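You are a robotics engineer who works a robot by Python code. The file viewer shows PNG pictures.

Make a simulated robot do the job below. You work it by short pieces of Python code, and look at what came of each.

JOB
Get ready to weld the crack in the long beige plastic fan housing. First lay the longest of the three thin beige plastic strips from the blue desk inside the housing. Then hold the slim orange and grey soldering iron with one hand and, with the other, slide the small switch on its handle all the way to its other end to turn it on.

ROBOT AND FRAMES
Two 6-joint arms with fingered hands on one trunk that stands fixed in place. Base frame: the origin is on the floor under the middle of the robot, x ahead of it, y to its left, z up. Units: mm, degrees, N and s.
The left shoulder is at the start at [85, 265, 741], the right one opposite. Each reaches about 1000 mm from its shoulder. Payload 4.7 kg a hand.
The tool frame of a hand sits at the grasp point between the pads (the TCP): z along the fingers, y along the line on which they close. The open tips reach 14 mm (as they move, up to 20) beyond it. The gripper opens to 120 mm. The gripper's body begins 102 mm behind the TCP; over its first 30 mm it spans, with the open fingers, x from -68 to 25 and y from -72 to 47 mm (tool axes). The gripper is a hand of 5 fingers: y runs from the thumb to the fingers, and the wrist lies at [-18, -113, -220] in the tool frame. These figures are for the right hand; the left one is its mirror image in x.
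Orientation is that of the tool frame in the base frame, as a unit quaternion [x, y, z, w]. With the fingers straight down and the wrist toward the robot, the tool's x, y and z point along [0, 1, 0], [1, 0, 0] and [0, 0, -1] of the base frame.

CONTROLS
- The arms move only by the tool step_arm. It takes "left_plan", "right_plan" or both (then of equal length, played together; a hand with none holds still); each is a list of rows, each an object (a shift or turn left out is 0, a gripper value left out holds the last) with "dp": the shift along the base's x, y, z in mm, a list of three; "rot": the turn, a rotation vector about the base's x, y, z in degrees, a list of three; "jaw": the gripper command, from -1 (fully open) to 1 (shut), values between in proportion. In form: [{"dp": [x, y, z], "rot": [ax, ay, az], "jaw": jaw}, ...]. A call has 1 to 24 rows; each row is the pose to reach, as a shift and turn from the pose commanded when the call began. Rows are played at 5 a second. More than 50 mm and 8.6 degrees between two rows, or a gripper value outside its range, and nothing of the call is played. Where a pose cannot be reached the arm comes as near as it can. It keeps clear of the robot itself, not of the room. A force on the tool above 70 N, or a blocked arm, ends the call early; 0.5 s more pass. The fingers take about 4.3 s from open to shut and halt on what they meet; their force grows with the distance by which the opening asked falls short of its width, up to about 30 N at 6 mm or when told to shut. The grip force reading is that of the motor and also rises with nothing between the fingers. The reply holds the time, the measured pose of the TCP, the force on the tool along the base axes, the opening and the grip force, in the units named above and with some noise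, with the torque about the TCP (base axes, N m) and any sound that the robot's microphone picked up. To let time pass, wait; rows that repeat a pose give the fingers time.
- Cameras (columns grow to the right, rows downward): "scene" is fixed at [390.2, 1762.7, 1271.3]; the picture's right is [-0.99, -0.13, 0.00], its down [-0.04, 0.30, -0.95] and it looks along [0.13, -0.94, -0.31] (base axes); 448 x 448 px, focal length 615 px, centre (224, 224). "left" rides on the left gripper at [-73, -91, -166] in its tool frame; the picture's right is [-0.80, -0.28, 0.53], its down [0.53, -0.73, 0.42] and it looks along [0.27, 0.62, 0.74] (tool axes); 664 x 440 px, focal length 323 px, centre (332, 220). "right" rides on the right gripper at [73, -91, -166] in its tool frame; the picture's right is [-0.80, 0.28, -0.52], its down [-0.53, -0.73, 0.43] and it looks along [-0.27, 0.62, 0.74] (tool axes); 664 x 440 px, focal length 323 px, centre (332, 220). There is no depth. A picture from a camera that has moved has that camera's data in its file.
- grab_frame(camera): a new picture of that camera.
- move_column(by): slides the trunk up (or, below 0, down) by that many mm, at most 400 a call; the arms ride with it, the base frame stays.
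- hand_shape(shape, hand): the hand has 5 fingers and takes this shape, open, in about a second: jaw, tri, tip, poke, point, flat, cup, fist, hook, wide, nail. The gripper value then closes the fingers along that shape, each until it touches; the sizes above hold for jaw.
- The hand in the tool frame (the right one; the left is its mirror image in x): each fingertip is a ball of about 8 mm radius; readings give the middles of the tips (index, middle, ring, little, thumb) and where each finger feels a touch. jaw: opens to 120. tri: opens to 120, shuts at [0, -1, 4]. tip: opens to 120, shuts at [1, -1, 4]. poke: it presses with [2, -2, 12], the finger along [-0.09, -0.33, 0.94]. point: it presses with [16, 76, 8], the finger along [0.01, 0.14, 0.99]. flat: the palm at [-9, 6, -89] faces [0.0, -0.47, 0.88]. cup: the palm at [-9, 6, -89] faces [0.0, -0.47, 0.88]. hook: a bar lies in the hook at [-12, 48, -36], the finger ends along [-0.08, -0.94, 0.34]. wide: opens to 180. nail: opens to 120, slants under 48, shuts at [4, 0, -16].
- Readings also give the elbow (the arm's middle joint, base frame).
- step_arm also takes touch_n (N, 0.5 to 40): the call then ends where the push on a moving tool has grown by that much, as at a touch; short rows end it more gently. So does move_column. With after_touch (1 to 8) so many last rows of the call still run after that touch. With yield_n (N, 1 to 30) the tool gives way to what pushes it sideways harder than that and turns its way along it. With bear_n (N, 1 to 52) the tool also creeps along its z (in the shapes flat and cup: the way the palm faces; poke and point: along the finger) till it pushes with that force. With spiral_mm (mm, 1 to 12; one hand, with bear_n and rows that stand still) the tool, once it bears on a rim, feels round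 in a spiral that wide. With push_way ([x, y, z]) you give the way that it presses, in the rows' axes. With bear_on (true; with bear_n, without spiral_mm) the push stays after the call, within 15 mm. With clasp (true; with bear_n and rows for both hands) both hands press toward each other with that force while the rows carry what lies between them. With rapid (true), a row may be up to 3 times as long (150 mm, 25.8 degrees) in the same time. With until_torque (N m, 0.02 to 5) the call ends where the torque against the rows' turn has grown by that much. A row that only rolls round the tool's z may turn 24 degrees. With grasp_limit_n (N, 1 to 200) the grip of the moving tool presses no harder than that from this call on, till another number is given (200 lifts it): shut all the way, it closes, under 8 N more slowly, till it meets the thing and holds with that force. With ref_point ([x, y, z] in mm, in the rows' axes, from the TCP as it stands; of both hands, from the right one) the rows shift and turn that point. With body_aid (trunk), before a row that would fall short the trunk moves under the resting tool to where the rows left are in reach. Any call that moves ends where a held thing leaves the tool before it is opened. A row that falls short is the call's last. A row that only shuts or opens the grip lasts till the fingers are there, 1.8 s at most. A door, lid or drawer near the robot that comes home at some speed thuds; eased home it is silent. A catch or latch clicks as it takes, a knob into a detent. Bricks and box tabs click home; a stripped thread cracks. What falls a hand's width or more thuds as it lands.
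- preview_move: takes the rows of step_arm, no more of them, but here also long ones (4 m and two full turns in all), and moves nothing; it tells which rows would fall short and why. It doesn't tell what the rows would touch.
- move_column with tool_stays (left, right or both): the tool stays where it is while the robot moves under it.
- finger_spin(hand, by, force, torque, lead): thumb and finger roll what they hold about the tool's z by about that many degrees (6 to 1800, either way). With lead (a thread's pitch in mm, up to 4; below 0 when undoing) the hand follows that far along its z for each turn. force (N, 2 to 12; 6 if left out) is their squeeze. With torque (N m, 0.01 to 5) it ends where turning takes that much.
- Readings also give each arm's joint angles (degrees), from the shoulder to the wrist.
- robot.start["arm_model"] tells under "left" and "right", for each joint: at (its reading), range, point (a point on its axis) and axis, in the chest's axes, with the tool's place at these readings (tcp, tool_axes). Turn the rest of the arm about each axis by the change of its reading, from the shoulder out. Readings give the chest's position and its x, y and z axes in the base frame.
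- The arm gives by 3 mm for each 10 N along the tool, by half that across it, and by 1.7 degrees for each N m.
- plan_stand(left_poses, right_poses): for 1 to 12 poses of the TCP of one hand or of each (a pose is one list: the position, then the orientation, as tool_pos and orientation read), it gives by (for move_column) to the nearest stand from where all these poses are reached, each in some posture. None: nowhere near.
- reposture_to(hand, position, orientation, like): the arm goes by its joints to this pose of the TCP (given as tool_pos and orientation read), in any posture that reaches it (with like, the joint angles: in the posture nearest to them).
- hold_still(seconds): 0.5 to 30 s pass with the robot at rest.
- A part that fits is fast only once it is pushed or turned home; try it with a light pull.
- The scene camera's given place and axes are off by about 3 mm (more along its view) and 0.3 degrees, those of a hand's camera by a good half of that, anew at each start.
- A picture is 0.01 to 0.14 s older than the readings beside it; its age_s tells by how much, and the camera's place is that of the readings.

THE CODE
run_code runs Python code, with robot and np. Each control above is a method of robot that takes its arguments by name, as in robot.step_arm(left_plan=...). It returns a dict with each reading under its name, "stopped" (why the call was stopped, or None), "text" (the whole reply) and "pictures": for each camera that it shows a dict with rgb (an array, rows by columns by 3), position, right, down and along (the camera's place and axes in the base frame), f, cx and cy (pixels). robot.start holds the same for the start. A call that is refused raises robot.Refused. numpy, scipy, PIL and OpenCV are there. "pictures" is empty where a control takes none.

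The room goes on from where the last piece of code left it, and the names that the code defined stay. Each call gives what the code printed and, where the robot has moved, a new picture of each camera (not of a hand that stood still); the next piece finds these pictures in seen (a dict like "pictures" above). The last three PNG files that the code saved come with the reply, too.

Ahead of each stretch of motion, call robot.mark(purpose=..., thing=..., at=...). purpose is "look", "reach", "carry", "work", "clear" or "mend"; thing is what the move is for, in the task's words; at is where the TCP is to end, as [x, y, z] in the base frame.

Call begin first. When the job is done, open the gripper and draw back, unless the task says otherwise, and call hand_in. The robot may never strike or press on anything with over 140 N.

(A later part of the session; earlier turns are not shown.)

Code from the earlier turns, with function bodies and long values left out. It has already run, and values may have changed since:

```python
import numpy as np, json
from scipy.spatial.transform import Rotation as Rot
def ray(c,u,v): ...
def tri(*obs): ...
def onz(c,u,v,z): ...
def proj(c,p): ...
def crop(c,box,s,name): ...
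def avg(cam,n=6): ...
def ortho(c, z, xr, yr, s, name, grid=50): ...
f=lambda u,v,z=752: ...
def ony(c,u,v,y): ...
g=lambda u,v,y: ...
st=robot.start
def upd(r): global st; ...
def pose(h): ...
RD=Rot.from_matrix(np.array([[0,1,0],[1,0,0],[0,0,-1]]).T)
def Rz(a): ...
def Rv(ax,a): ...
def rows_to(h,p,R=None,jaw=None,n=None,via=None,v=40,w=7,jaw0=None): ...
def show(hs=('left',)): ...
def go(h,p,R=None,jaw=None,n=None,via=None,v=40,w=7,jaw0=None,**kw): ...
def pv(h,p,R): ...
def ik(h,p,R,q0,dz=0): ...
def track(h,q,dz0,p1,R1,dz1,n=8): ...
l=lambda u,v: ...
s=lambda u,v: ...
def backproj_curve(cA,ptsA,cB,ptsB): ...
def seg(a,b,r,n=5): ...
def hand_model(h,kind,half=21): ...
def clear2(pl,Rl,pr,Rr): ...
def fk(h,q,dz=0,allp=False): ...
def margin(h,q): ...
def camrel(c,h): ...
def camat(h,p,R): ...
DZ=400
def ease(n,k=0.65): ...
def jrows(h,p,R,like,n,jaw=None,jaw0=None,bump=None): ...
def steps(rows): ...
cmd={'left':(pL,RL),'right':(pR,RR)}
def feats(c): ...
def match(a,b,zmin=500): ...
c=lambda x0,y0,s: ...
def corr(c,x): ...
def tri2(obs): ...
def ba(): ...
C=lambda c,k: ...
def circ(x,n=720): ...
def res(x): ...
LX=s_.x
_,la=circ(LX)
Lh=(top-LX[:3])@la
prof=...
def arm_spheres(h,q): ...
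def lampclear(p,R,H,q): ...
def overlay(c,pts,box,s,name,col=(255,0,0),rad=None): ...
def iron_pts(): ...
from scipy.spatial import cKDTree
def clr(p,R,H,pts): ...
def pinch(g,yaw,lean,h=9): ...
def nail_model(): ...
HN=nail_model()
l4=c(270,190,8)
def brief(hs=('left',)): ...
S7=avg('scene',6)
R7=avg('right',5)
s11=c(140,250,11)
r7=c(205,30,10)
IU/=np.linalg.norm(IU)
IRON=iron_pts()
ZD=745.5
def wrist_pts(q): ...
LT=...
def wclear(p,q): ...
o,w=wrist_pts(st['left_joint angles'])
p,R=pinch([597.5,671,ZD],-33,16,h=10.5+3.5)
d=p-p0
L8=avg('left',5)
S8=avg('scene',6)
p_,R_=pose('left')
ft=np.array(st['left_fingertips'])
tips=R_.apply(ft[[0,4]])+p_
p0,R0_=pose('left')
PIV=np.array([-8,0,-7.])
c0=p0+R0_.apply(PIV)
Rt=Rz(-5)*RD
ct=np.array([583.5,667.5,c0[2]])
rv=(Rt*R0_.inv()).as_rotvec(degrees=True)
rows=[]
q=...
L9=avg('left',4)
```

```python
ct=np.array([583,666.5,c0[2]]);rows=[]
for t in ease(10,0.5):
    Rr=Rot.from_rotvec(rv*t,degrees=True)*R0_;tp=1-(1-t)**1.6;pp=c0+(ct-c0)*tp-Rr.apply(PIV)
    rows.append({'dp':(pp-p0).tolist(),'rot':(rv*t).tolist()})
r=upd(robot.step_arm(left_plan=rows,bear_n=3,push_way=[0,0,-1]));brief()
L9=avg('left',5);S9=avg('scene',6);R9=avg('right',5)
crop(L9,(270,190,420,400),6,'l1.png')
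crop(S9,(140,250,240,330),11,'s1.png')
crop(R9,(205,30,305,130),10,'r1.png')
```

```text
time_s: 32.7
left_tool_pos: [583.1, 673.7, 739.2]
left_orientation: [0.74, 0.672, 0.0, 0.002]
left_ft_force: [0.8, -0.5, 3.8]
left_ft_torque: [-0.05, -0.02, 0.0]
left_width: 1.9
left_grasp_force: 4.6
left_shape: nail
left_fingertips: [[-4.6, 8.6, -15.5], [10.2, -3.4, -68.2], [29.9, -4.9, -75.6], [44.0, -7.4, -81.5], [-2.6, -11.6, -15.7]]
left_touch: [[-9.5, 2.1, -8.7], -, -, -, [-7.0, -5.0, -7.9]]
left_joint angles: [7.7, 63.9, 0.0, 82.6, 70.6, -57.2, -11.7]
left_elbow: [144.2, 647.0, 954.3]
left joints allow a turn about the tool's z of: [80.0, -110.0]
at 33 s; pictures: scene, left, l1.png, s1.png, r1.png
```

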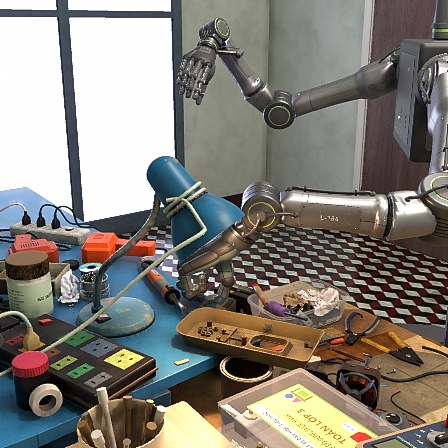

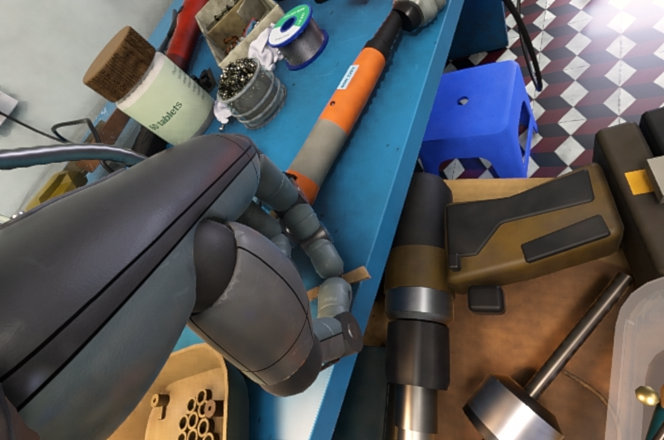

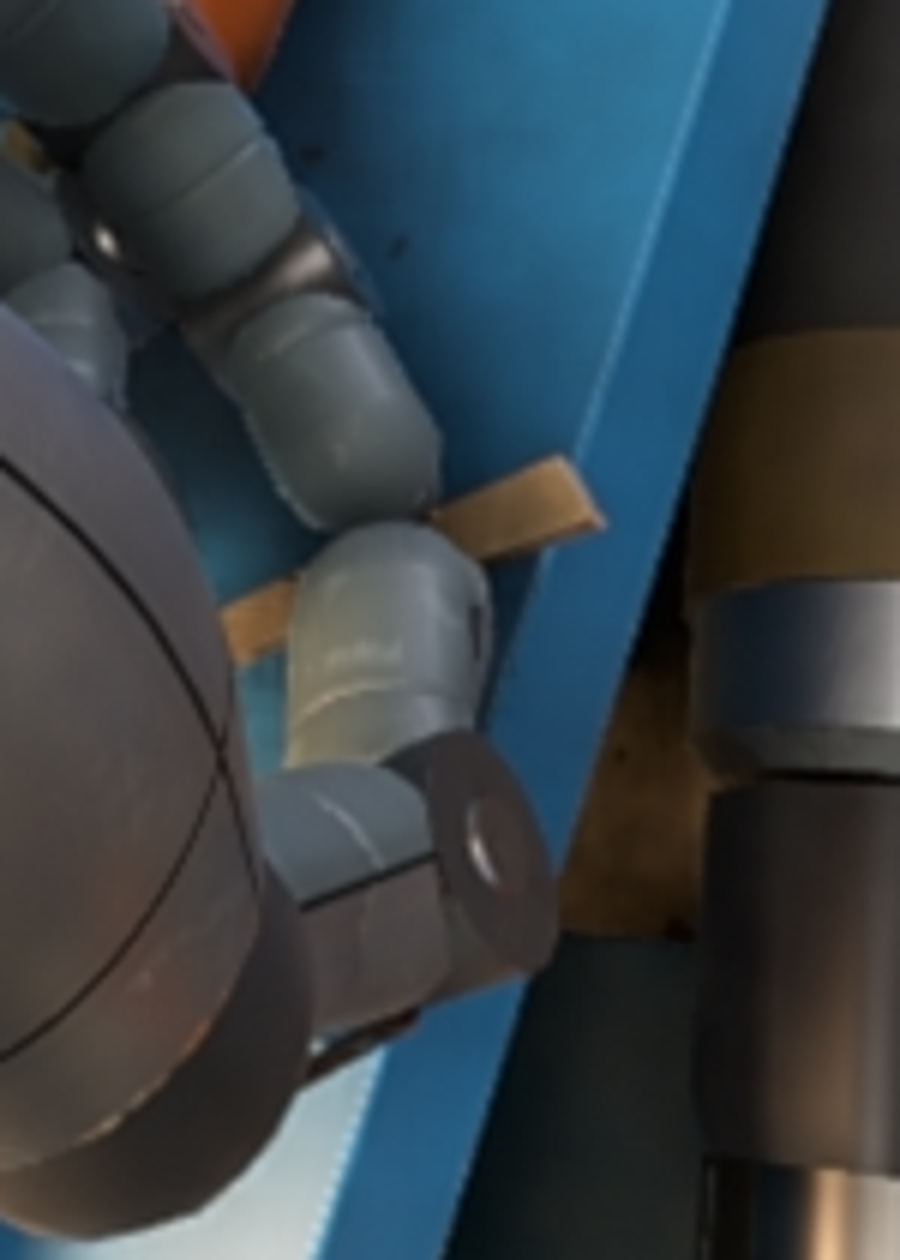

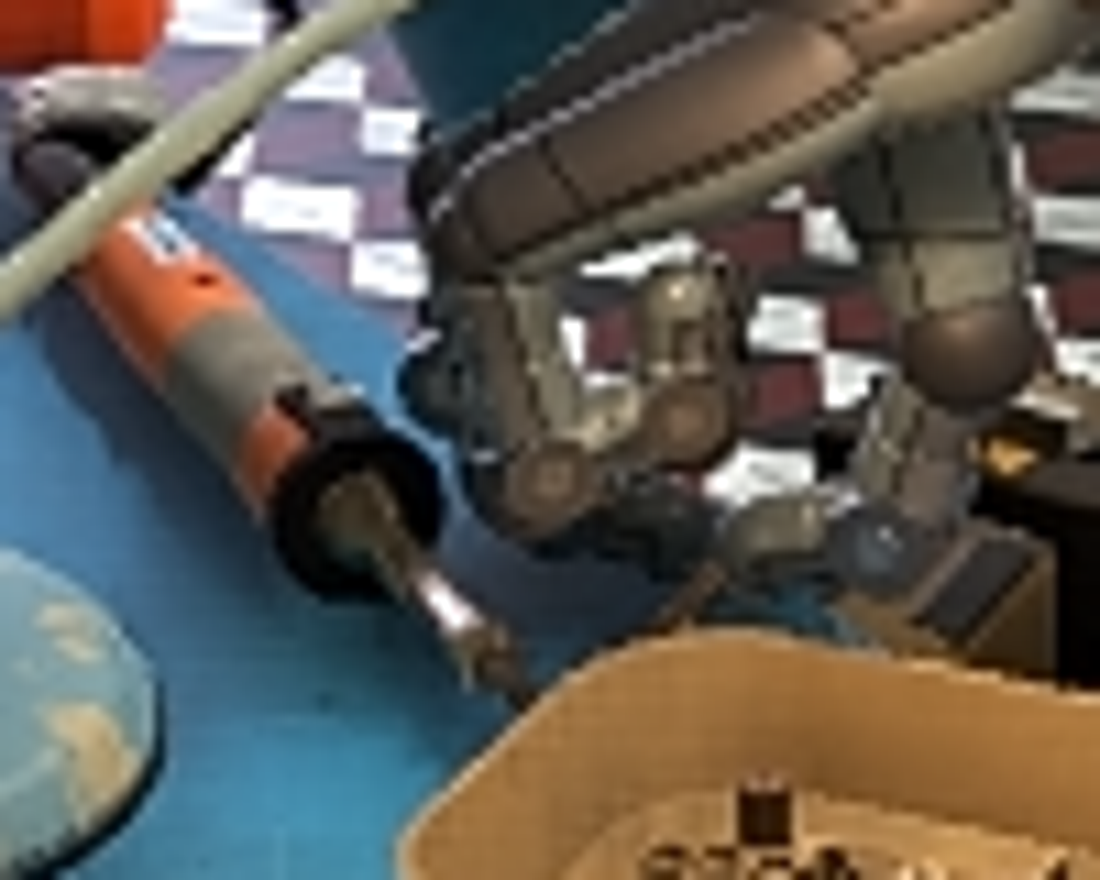

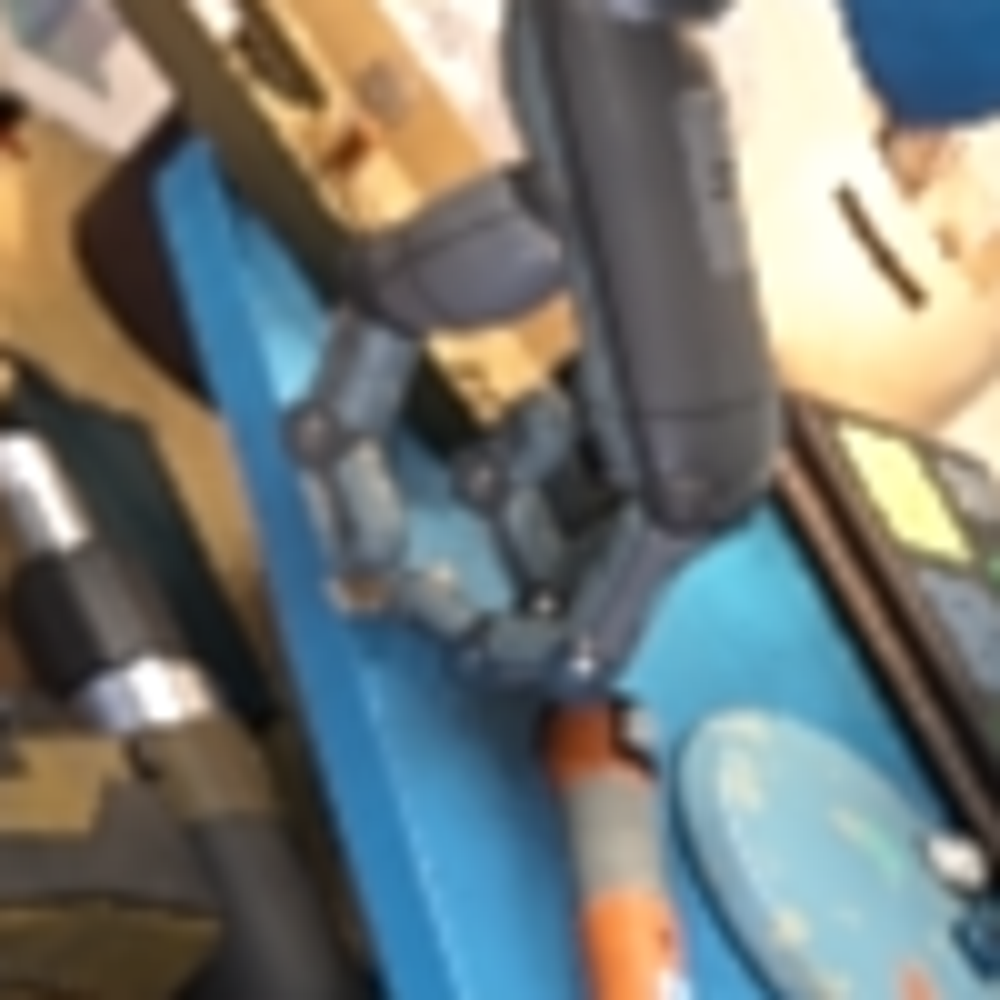

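```python
robot.mark(purpose='carry',thing='longest thin beige plastic strip',at=[500,805,755])
r=upd(robot.step_arm(left_plan=[{'dp':[0,0,z]} for z in (2,5,10,16)]));brief()
L10=avg('left',5);S10=avg('scene',6);R10=avg('right',5)
crop(L10,(270,190,420,400),6,'l1.png')
crop(S10,(140,250,240,330),11,'s1.png')
crop(R10,(205,30,305,130),10,'r1.png')
```

```text
time_s: 33.8
left_tool_pos: [581.7, 674.0, 750.1]
left_orientation: [0.74, 0.673, 0.0, 0.001]
left_ft_force: [0.0, 0.1, 0.2]
left_ft_torque: [0.0, 0.02, 0.01]
left_width: 0.0
left_grasp_force: 5.4
left_shape: nail
left_fingertips: [[-5.3, 5.9, -16.4], [9.5, -4.1, -65.5], [30.4, -5.6, -74.7], [42.8, -8.3, -80.8], [-3.0, -8.0, -16.7]]
left_joint angles: [7.6, 65.2, 0.0, 83.5, 71.2, -57.7, -10.7]
left_elbow: [144.1, 652.3, 963.5]
left joints allow a turn about the tool's z of: [80.0, -100.0]
stopped in row 4 (left hand): the held thing left the tool; the commanded pose is now the measured one
at 34 s; pictures: scene, left, l1.png, s1.png, r1.png
```

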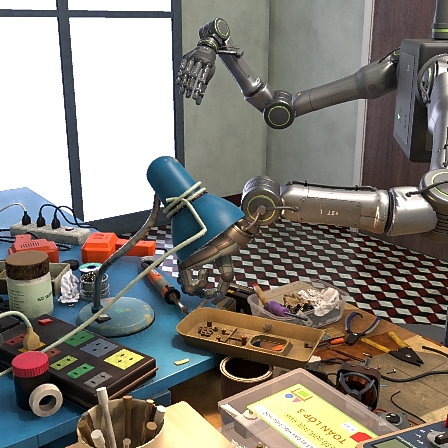

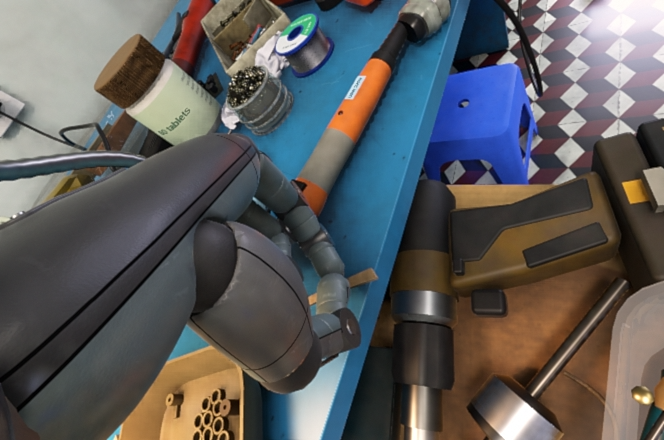

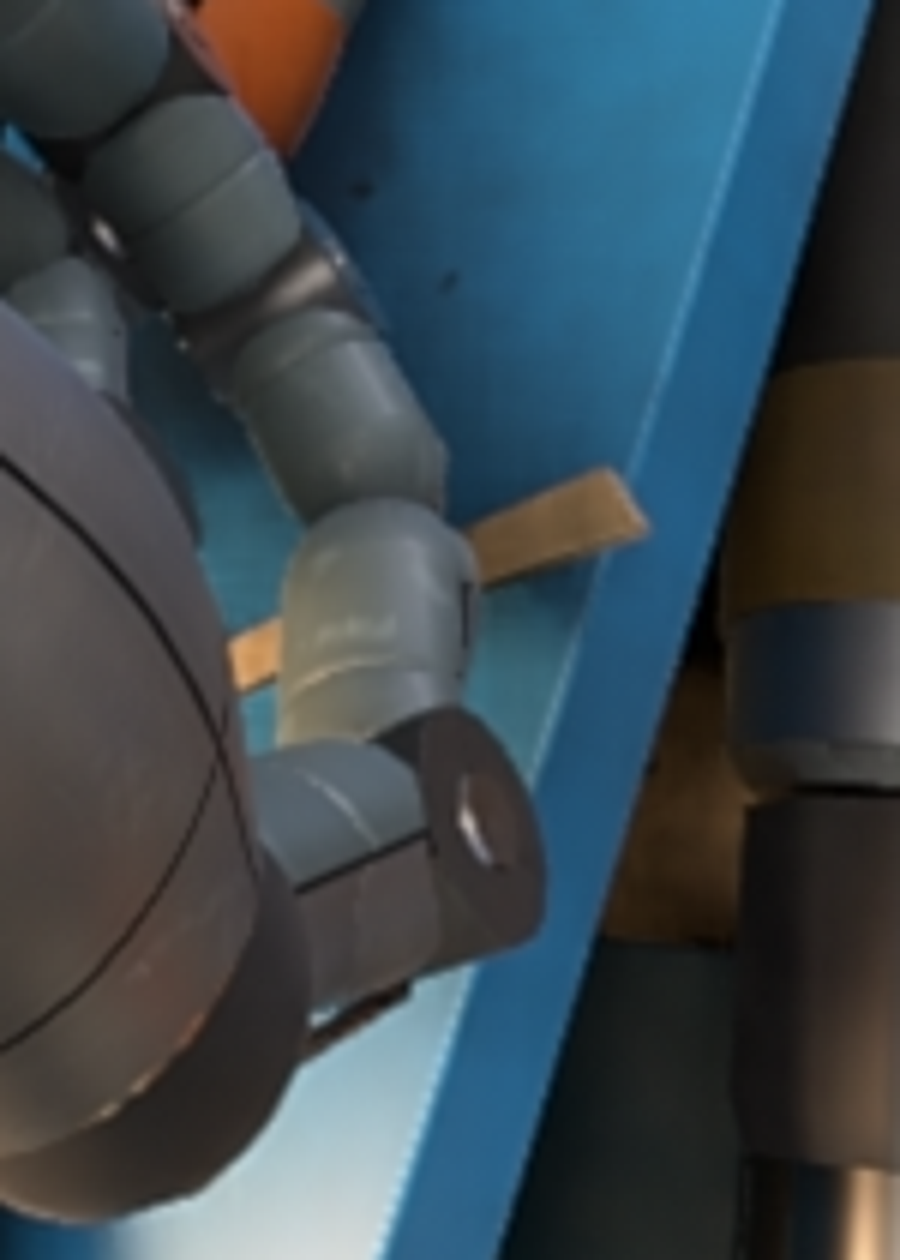

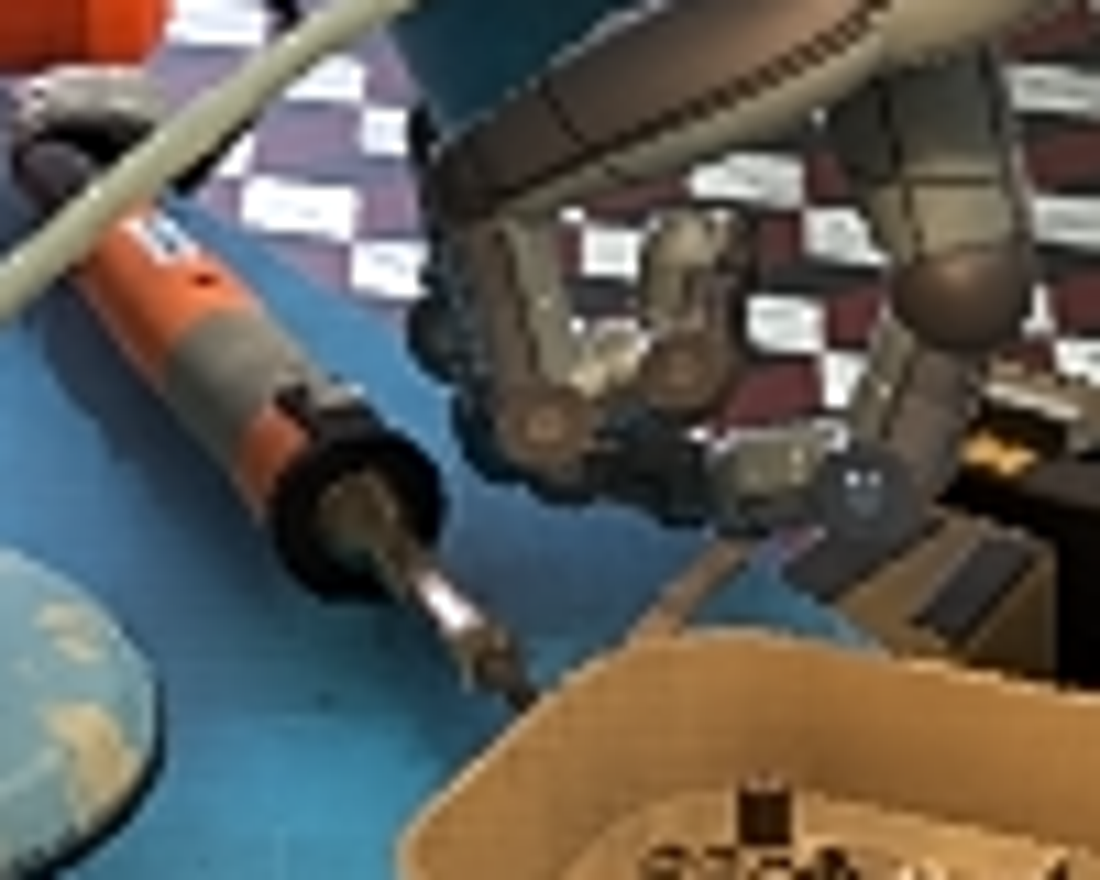

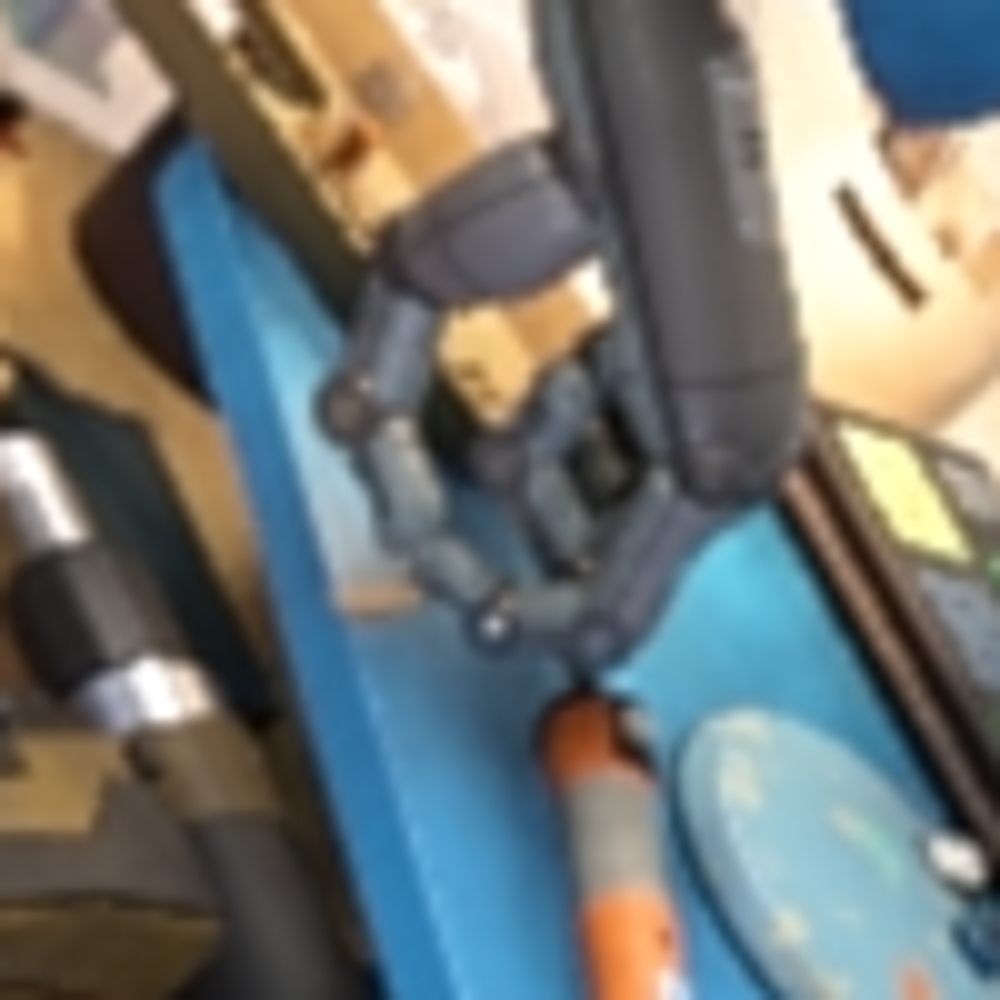

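```python
l6=c(270,190,6);Vc=C(L10,'left')
for z in (747,748.5):
    print(z,'end',onz(Vc,*l6(603,467),z),onz(Vc,*l6(640,528),z),'mid',onz(Vc,*l6(476,555),z),onz(Vc,*l6(255,657),z))
e1,e2=onz(Vc,*l6(778,0),ZD),onz(Vc,*l6(385,1250),ZD);print('edge',e1,e2)
ed=(e2-e1)[:2];ed/=np.linalg.norm(ed);EN=np.array([ed[1],-ed[0]]);EO=EN@e1[:2];print(EN,EO)
print('scene',onz(C(S10,'scene'),*s11(735,543),748),onz(C(S10,'scene'),*s11(655,628),748))
for g_,yaw,lean in [((586.5,678),-14,6),((586.5,678),-16,8),((586.5,678),-20,10),((586.5,678),-25,14),((593,653),-45,16),((593,653),-45,18),((596,650),-43,15)]:
    p,R=pinch([*g_,ZD],yaw,lean);q,e=ik('left',p,R,[10,63,0,81,66,-58,-6],DZ)
    print(g_,yaw,lean,'lamp',lampclear(p,R,HN,q)[0],wclear(p,q),'iron',clr(p,R,HN,IRON))
ortho(Vc,747.5,(540,660),(620,740),8,'o.png',grid=10)
```

```text
747 end [583.8 654.2 747. ] [575.8 654.  747. ] mid [584.1 670.5 747. ] [589.6 698.2 747. ]
748.5 end [583.  653.9 748.5] [575.  653.6 748.5] mid [583.2 670.  748.5] [588.7 697.5 748.5]
edge [619.7 611.8 745.5] [531.9 707.5 745.5]
[0.73686642 0.67603837] 870.2363957518311
scene [581.1 655.  748. ] [589.4 691.9 748. ]
(586.5, 678) -14 6 lamp 23.4 16.5 iron (-1.2, [-4.0, 42.0, -28.0])
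(586.5, 678) -16 8 lamp 26.5 19.7 iron (0.3, [-4.0, 42.0, -28.0])
(586.5, 678) -20 10 lamp 25.8 19.0 iron (2.2, [12.0, 38.0, -39.0])
(586.5, 678) -25 14 lamp 29.7 23.4 iron (3.7, [12.0, 38.0, -39.0])
(593, 653) -45 16 lamp 15.5 9.6 iron (13.3, [33.0, 35.0, -43.0])
(593, 653) -45 18 lamp 22.0 15.6 iron (14.8, [33.0, 35.0, -43.0])
(596, 650) -43 15 lamp 17.7 13.0 iron (11.5, [33.0, 35.0, -43.0])
at 34 s; pictures: o.png
```

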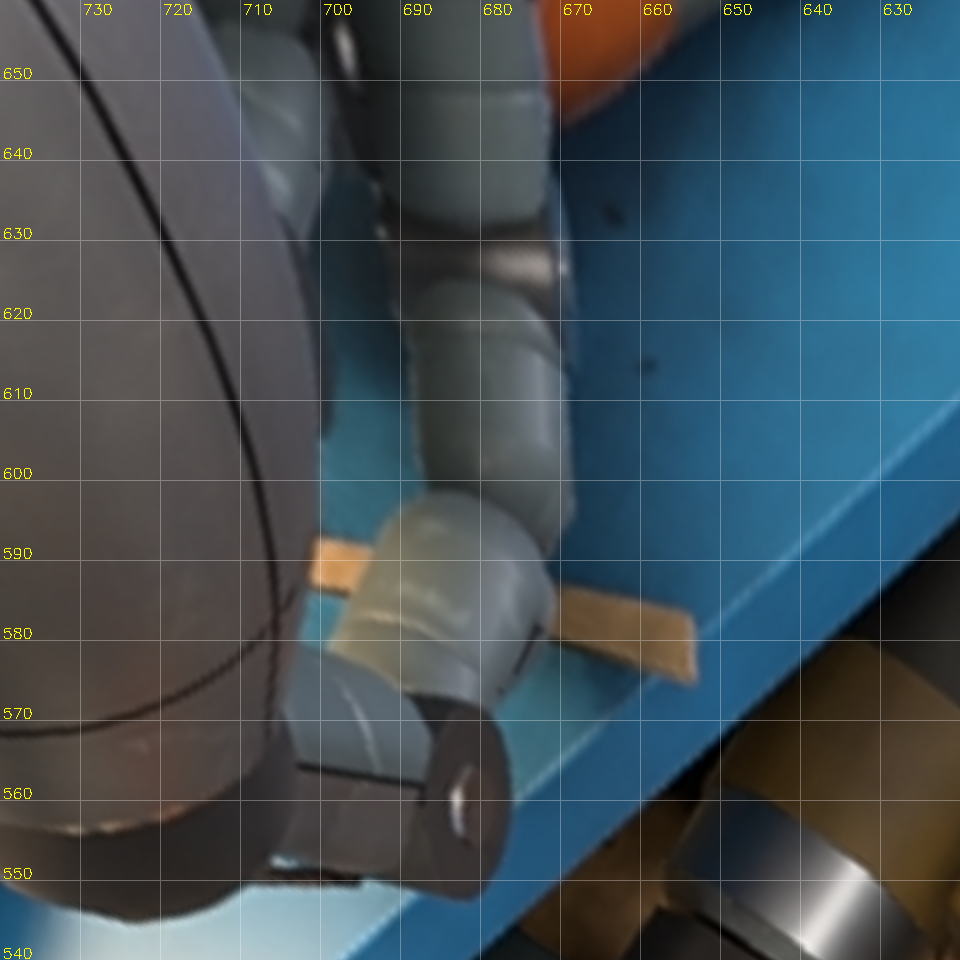

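```python
robot.mark(purpose='mend',thing='longest thin beige plastic strip',at=[602,656,741])
cmd['left']=pose('left')
p,R=pinch([586,678.5,ZD],-20,10,h=10+3.5);p0,R0_=cmd['left'];d=p-p0;rv=(R*R0_.inv()).as_rotvec(degrees=True);print(p,d,rv)
rows=[{'dp':(d*[a,a,b]).tolist(),'rot':(rv*a).tolist(),'jaw':0.78} for a,b in ((.15,0),(.45,.1),(.78,.3),(1,.65),(1,1))]
rows+=[{'dp':(d-[0,0,z]).tolist(),'rot':rv.tolist()} for z in np.arange(1.2,8,1.2)]
r=upd(robot.step_arm(left_plan=rows,touch_n=2.5));brief()
L11=avg('left',5)
p_,R_=pose('left');ft=np.array(st['left_fingertips']);tips=R_.apply(ft[[0,4]])+p_;print(tips)
crop(L11,(270,190,420,340),8,'l1.png')
```

```text
[588.1291431  684.3497726  743.85084457] [ 6.4291431  10.3497726  -6.24915543] [  9.87507921  -2.14121925 -14.52543826]
time_s: 36.3
left_tool_pos: [589.7, 684.5, 743.2]
left_orientation: [0.816, 0.572, 0.073, -0.048]
left_ft_force: [-0.3, -0.8, -0.6]
left_ft_torque: [0.0, -0.01, -0.01]
left_width: 13.2
left_grasp_force: 0.0
left_shape: nail
left_fingertips: [[-4.2, 15.5, -15.1], [10.3, -4.1, -55.3], [30.4, -8.2, -65.9], [43.0, -10.2, -74.0], [-3.3, -15.7, -16.7]]
left_joint angles: [8.3, 63.9, 0.0, 82.3, 71.8, -56.7, -30.2]
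left_elbow: [149.4, 647.5, 956.5]
left joints allow a turn about the tool's z of: [120.0, -130.0]
stopped in row 10 (left hand): the force on the tool changed by as much as was asked; the commanded pose now lies on the row's line, as far along as the tool got
[[601.89023217 672.87633123 757.41930251]
 [572.76518283 684.1046106  758.9900486 ]]
at 36 s; pictures: scene, left, l1.png
```

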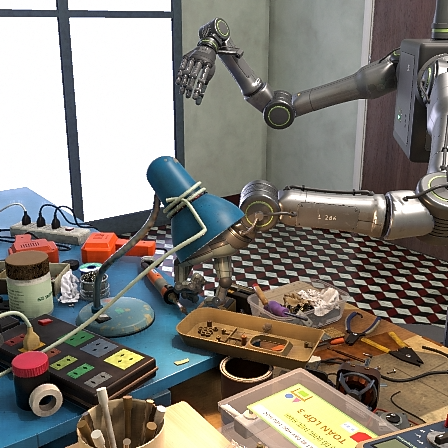

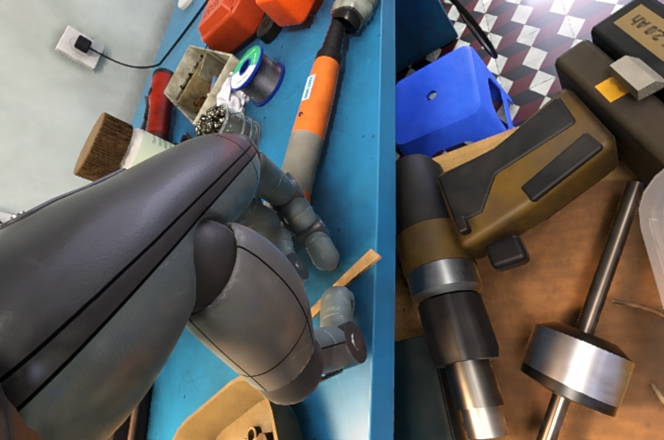

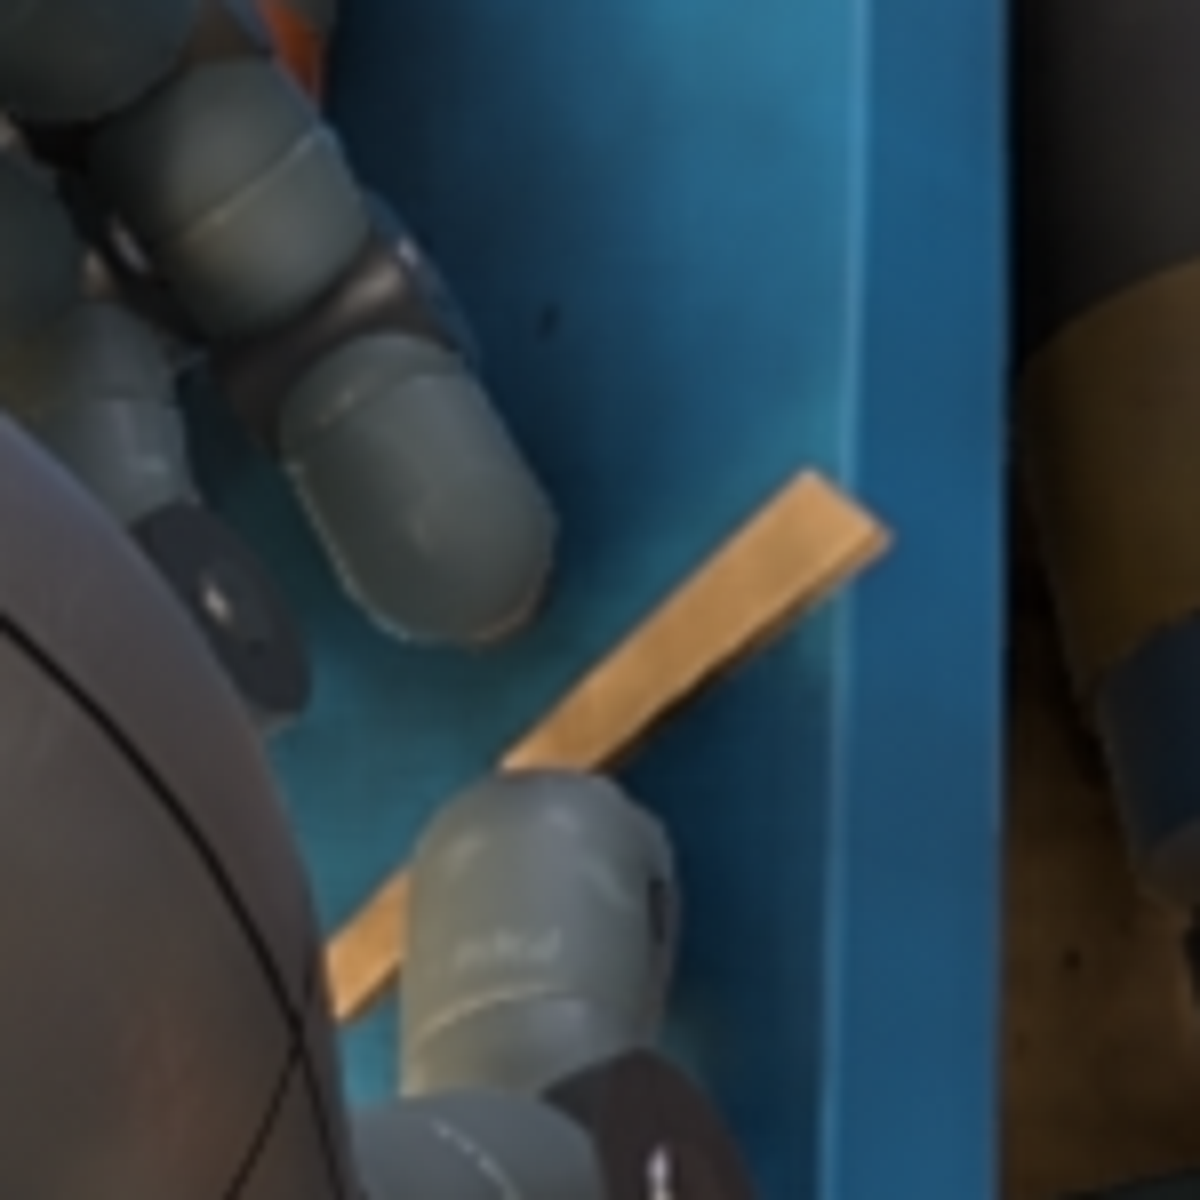

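```python
rows=[{'dp':[-1,0,-1.5]},{'dp':[-1.5,0,-2.5]},{'dp':[-1.5,0,-2.5]}]+[{'dp':[-1.5,0,-2.5],'jaw':1.0}]*2
r=upd(robot.step_arm(left_plan=rows,bear_n=3.5,grasp_limit_n=3,push_way=[0,0,-1]));brief()
print(st['left_touch'])
p0,R0_=pose('left');c0=p0+R0_.apply(PIV);print('corner',c0)
Rt=Rz(-46)*Rv([1,0,0],18)*RD;ct=np.array([596.5,647.0,c0[2]]);rv=(Rt*R0_.inv()).as_rotvec(degrees=True);print('edge dist',EN@ct[:2]-EO)
rows=[];q=np.array(st['left_joint angles']);ws=[]
for t in ease(12,0.5):
    Rr=Rot.from_rotvec(rv*t,degrees=True)*R0_;pp=c0+(ct-c0)*t-Rr.apply(PIV)
    q,e=ik('left',pp,Rr,q,DZ);ws.append((wclear(pp,q),clr(pp,Rr,HN,IRON)[0]))
    rows.append({'dp':(pp-p0).tolist(),'rot':(rv*t).tolist()})
print(ws)
if 'left_touch' in r and st['left_width']>0.3 and min(w[0] for w in ws)>12:
    r=upd(robot.step_arm(left_plan=rows,bear_n=2.5,push_way=[0,0,-1]));brief()
L12=avg('left',5);S12=avg('scene',6);R12=avg('right',5)
crop(L12,(270,190,420,340),8,'l1.png')
crop(S12,(140,250,240,330),11,'s1.png')
crop(R12,(205,30,305,130),10,'r1.png')
```

```text
time_s: 38.6
left_tool_pos: [587.5, 683.4, 740.3]
left_orientation: [0.816, 0.572, 0.073, -0.048]
left_ft_force: [1.4, -0.2, 3.0]
left_mean force: [1.17, -0.01, 4.27]
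left_ft_torque: [-0.05, 0.02, 0.01]
left_width: 2.3
left_grasp_force: 3.1
left_shape: nail
left_fingertips: [[-5.4, 8.5, -15.3], [10.0, -3.3, -62.8], [28.8, -7.2, -72.4], [42.9, -8.9, -78.0], [-1.5, -11.0, -16.4]]
left_touch: [[-5.2, 2.9, -7.3], -, -, -, [2.1, -3.9, -7.7]]
left_joint angles: [8.1, 63.7, 0.0, 82.1, 71.8, -56.4, -30.4]
left_elbow: [146.1, 646.3, 952.6]
left joints allow a turn about the tool's z of: [120.0, -130.0]
[[-5.2, 2.9, -7.3], None, None, None, [2.1, -3.9, -7.7]]
corner [584.36736426 674.86084285 745.80176231]
edge dist 6.701249577851627
[(20.3, 3.6), (20.0, 3.9), (19.8, 5.3), (19.4, 5.4), (19.1, 5.2), (18.7, 6.8), (18.5, 8.4), (18.2, 10.2), (18.0, 11.9), (17.7, 13.4), (17.6, 14.8), (17.4, 15.9)]
time_s: 41.6
left_tool_pos: [604.3, 656.8, 741.3]
left_orientation: [0.916, 0.369, 0.143, -0.059]
left_ft_force: [-0.8, 0.5, 2.1]
left_ft_torque: [0.0, 0.0, 0.02]
left_width: 1.5
left_grasp_force: 3.0
left_shape: nail
left_fingertips: [[-5.4, 8.5, -15.3], [10.0, -3.3, -62.8], [28.8, -7.2, -72.4], [42.9, -8.9, -78.0], [-1.5, -11.0, -16.4]]
left_touch: [[-2.5, 3.1, -7.8], -, -, -, [-0.7, -4.8, -9.0]]
left_joint angles: [10.9, 61.8, 0.0, 79.9, 82.2, -60.7, -62.5]
left_elbow: [163.6, 640.1, 945.6]
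left joints allow a turn about the tool's z of: [80.0, -160.0]
at 42 s; pictures: scene, left, l1.png, s1.png, r1.png
```

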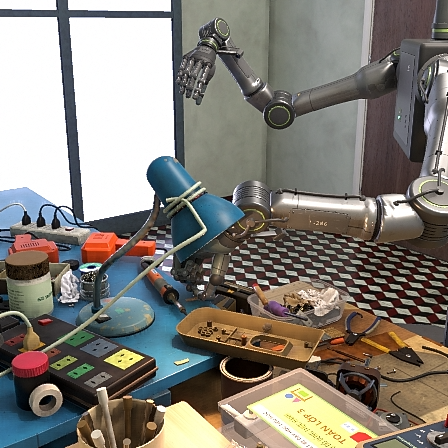

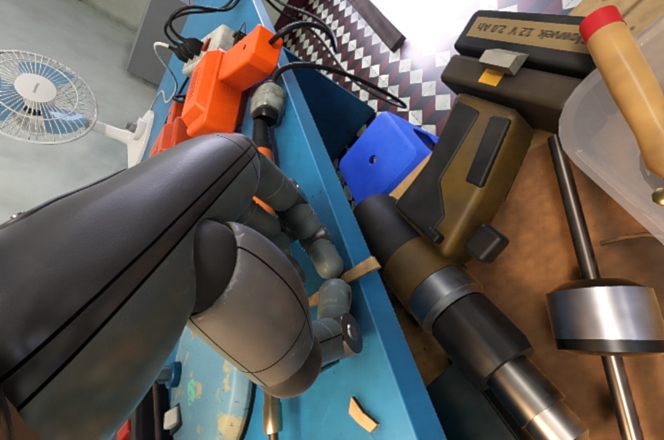

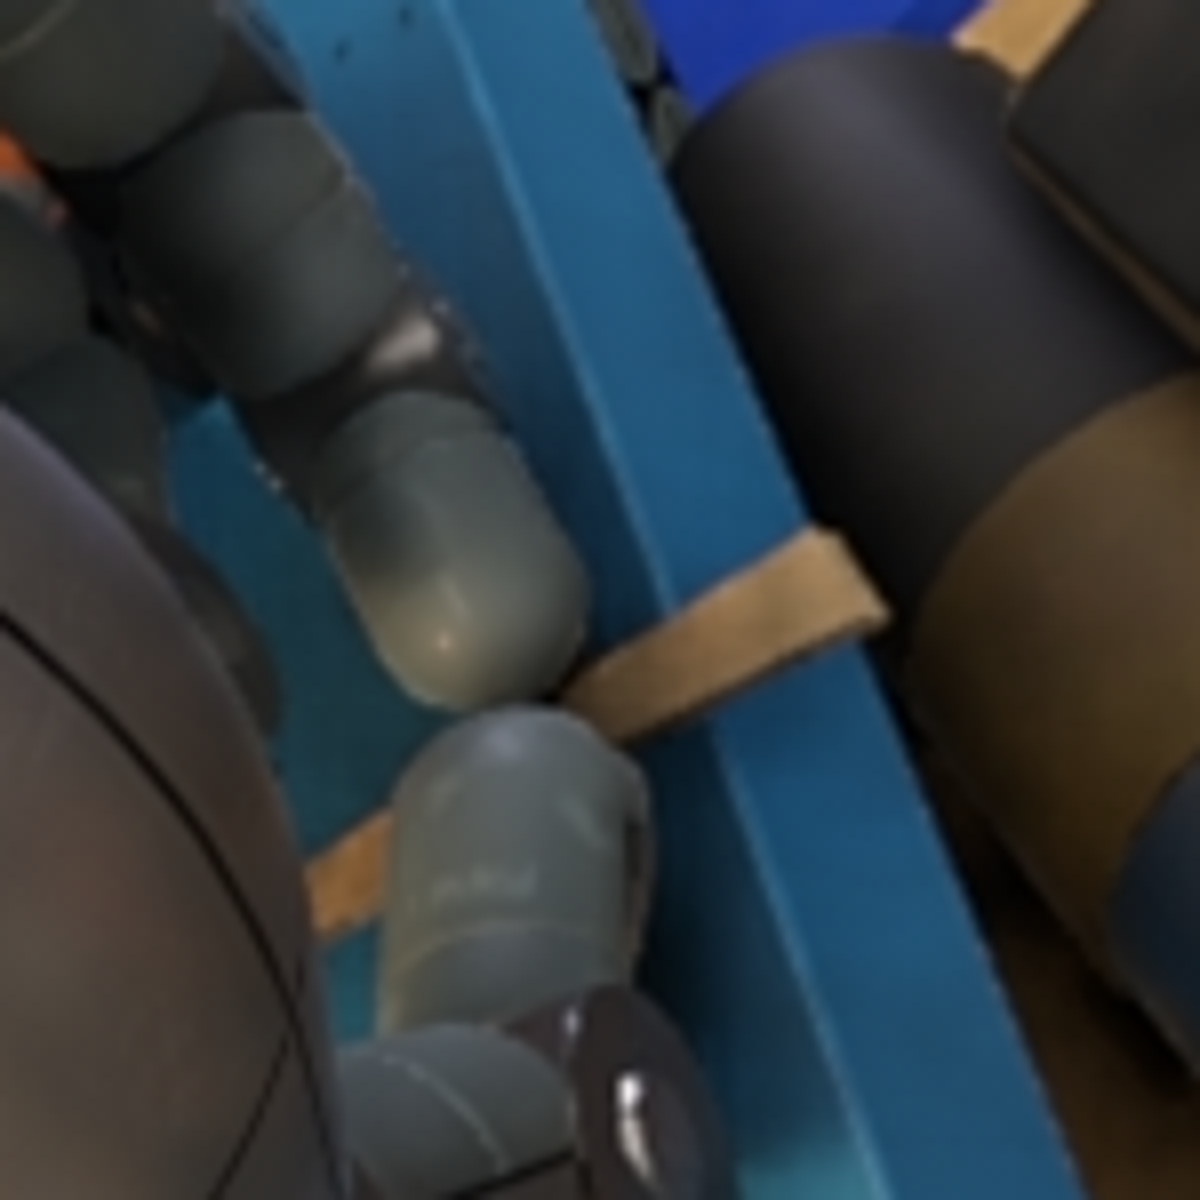

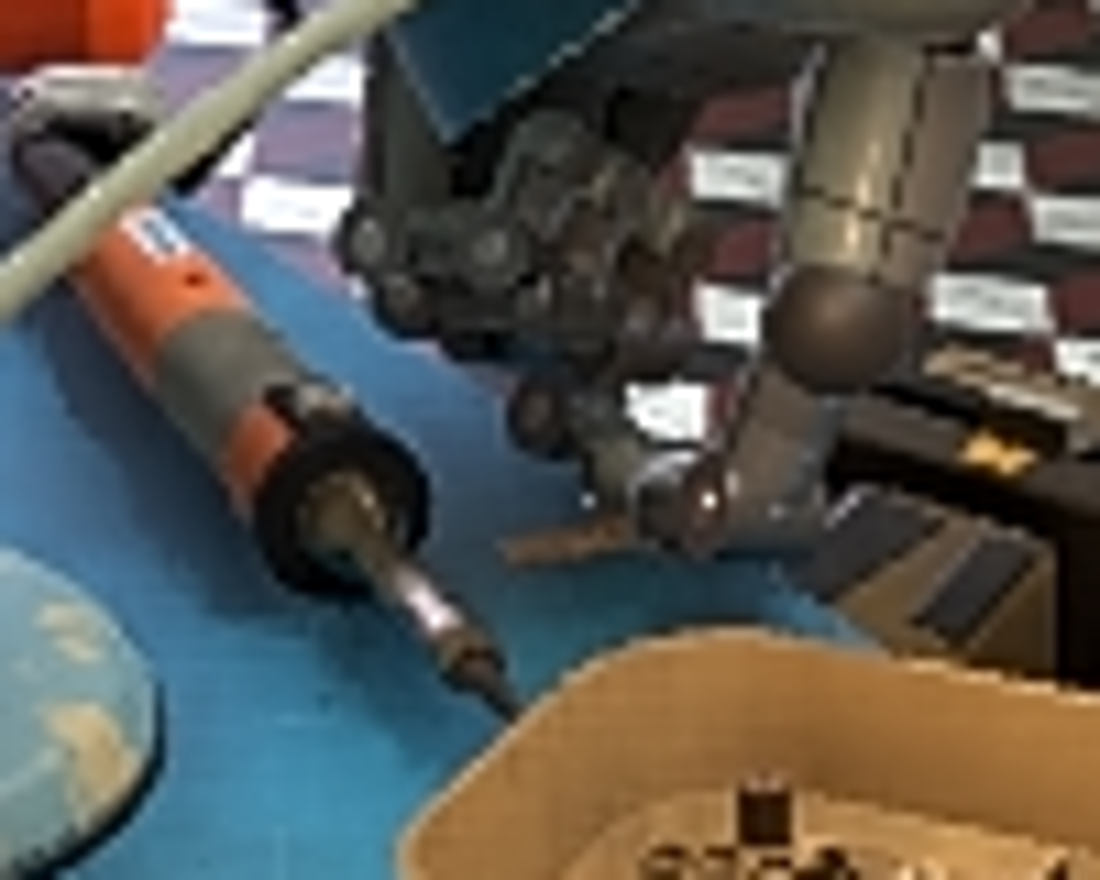

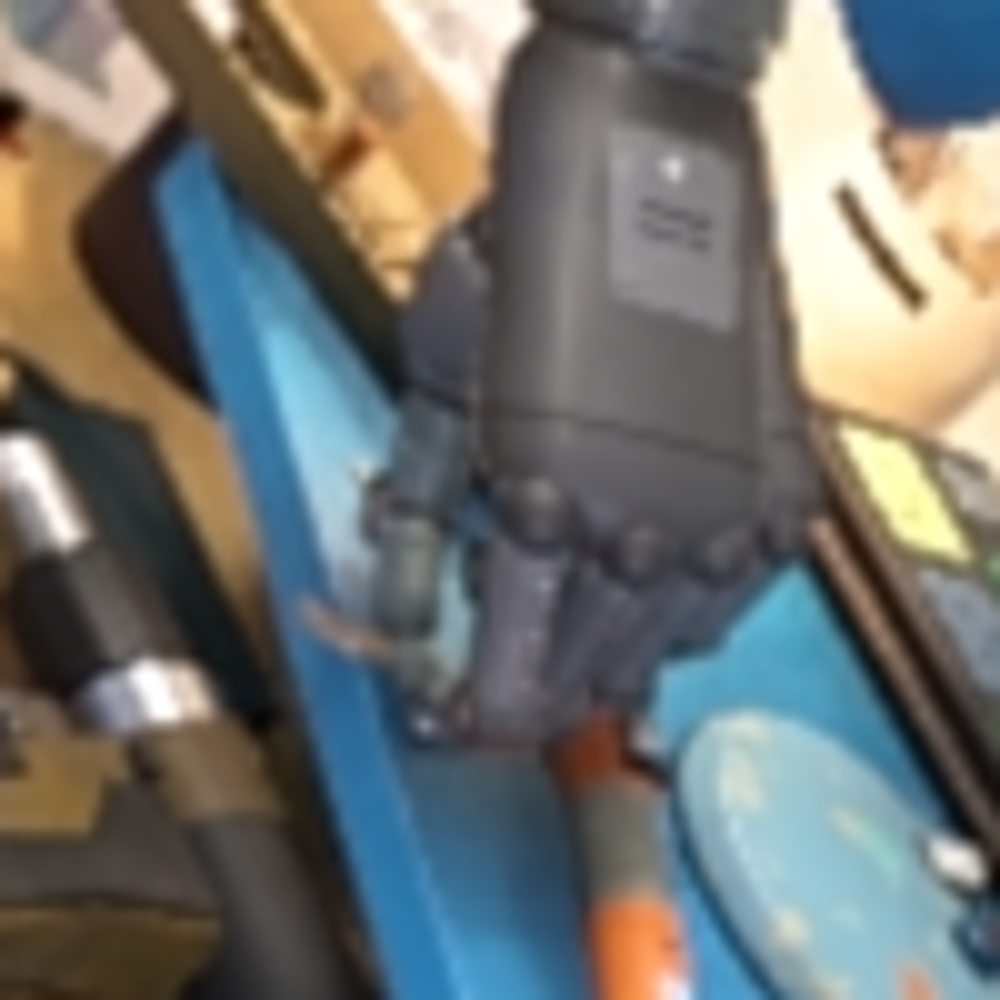

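```python
Vc=C(L12,'left')
for z in (747,748.5):
    a,b,m1,m2=[onz(Vc,*l4(*x),z) for x in ((812,528),(873,617),(640,682),(350,878))]
    print(z,a,b,m1,m2,'overhang',EN@((a+b)/2)[:2]-EO,'beta',np.degrees(np.arctan2(*(m1-(a+b)/2)[:2])),np.degrees(np.arctan2(*(m2-m1)[:2])))
print([EN@onz(Vc,*l4(*x),ZD)[:2]-EO for x in ((440,0),(667,605),(722,760),(885,1195))])
print('far end',onz(C(S12,'scene'),*s11(500,552),748))
print('near end',tri((Vc,*l4(846,570)),(C(R12,'right'),*r7(303,608))))
for dd in ([-12,-11,35],[-16,-15,32]):
    p=pose('left')[0]+dd;R=pose('left')[1];q,e=ik('left',p,R,st['left_joint angles'],DZ);print(dd,wclear(p,q),lampclear(p,R,HN,q))
```

```text
747 [577.8 633.1 747. ] [570.8 638.2 747. ] [591.3 646.2 747. ] [619. 667. 747.] overhang -17.33022047907616 beta 58.17674845769593 53.09702165372507
748.5 [576.4 633.2 748.5] [569.5 638.2 748.5] [589.7 646.2 748.5] [617.1 666.7 748.5] overhang -18.291188230666194 beta 57.91781284393396 53.19707576551524
[np.float64(-0.7905337050257231), np.float64(-1.29756248145452), np.float64(-1.0770415375377524), np.float64(-1.2910176908704898)]
far end [622.6 664.9 748. ]
near end (array([574.2, 635.5, 746.8]), [0.1, 0.1])
[-12, -11, 35] 39.4 (43.0, 'arm')
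[-16, -15, 32] 43.2 (46.7, 'arm')
at 42 s; pictures: none, as the robot has not moved
```

```python
p0,R0_=pose('left');c0=p0+R0_.apply(PIV);rows=[]
for t in (0.3,0.7,1):
    Rr=Rz(7*t)*R0_;pp=c0-np.r_[EN,0]*2.2*t-Rr.apply(PIV);rows.append({'dp':(pp-p0).tolist(),'rot':[0,0,7*t]})
r=upd(robot.step_arm(left_plan=rows,bear_n=2,push_way=[0,0,-1]));brief()
rows=[{'dp':[0,0,0],'jaw':0.78},{'dp':[0,0,5],'jaw':0.6},{'dp':[-2,-2,14],'jaw':0.5},{'dp':[-8,-7,26],'jaw':0.4},{'dp':[-15,-13,35],'jaw':0.3},{'dp':[-19,-16,38],'jaw':0.3}]
r=upd(robot.step_arm(left_plan=rows));brief()
if not r['stopped']:
    r=upd(robot.hand_shape(shape='tip',hand='left'));brief()
L13=avg('left',5);S13=avg('scene',6);R13=avg('right',5)
crop(L13,(290,200,440,350),8,'l1.png')
crop(S13,(140,250,240,330),11,'s1.png')
crop(R13,(205,30,305,130),10,'r1.png')
```

```text
time_s: 42.8
left_tool_pos: [601.0, 654.0, 741.2]
left_orientation: [0.891, 0.426, 0.14, -0.066]
left_ft_force: [1.0, 0.8, 2.5]
left_ft_torque: [-0.07, 0.03, 0.0]
left_width: 1.4
left_grasp_force: 3.6
left_shape: nail
left_fingertips: [[-5.4, 8.5, -15.3], [10.0, -3.3, -62.8], [28.8, -7.2, -72.4], [42.9, -8.9, -78.0], [-1.5, -11.0, -16.4]]
left_touch: [[-3.3, 3.7, -7.5], -, -, -, [2.0, -5.2, -6.6]]
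left_joint angles: [8.9, 62.0, 0.0, 84.0, 76.4, -57.5, -51.4]
left_elbow: [149.6, 642.4, 941.2]
left joints allow a turn about the tool's z of: [80.0, -150.0]
time_s: 45.3
left_tool_pos: [582.9, 638.5, 778.1]
left_orientation: [0.891, 0.426, 0.141, -0.067]
left_ft_force: [0.5, 0.4, -0.4]
left_ft_torque: [0.03, 0.0, 0.04]
left_width: 41.8
left_grasp_force: 0.0
left_shape: nail
left_fingertips: [[-1.5, 30.4, -14.6], [10.7, -5.0, -57.3], [28.7, -8.2, -66.3], [44.0, -9.9, -74.1], [-2.7, -31.3, -16.4]]
left_joint angles: [5.6, 67.3, 0.0, 92.1, 77.6, -56.5, -44.0]
left_elbow: [131.7, 657.2, 974.9]
left joints allow a turn about the tool's z of: [80.0, -140.0]
time_s: 46.2
left_tool_pos: [582.7, 638.4, 778.1]
left_orientation: [0.891, 0.426, 0.141, -0.067]
left_ft_force: [-0.3, -0.4, -0.6]
left_ft_torque: [0.02, 0.01, 0.04]
left_width: 112.3
left_grasp_force: 0.0
left_shape: tip
left_fingertips: [[-0.1, 64.5, 4.2], [10.7, -5.0, -57.3], [28.7, -8.2, -66.3], [44.0, -9.9, -74.1], [-0.9, -67.7, 2.6]]
left_joint angles: [5.6, 67.3, 0.0, 92.1, 77.7, -56.5, -44.0]
left_elbow: [131.7, 657.2, 974.9]
at 47 s; pictures: scene, left, l1.png, s1.png, r1.png
```

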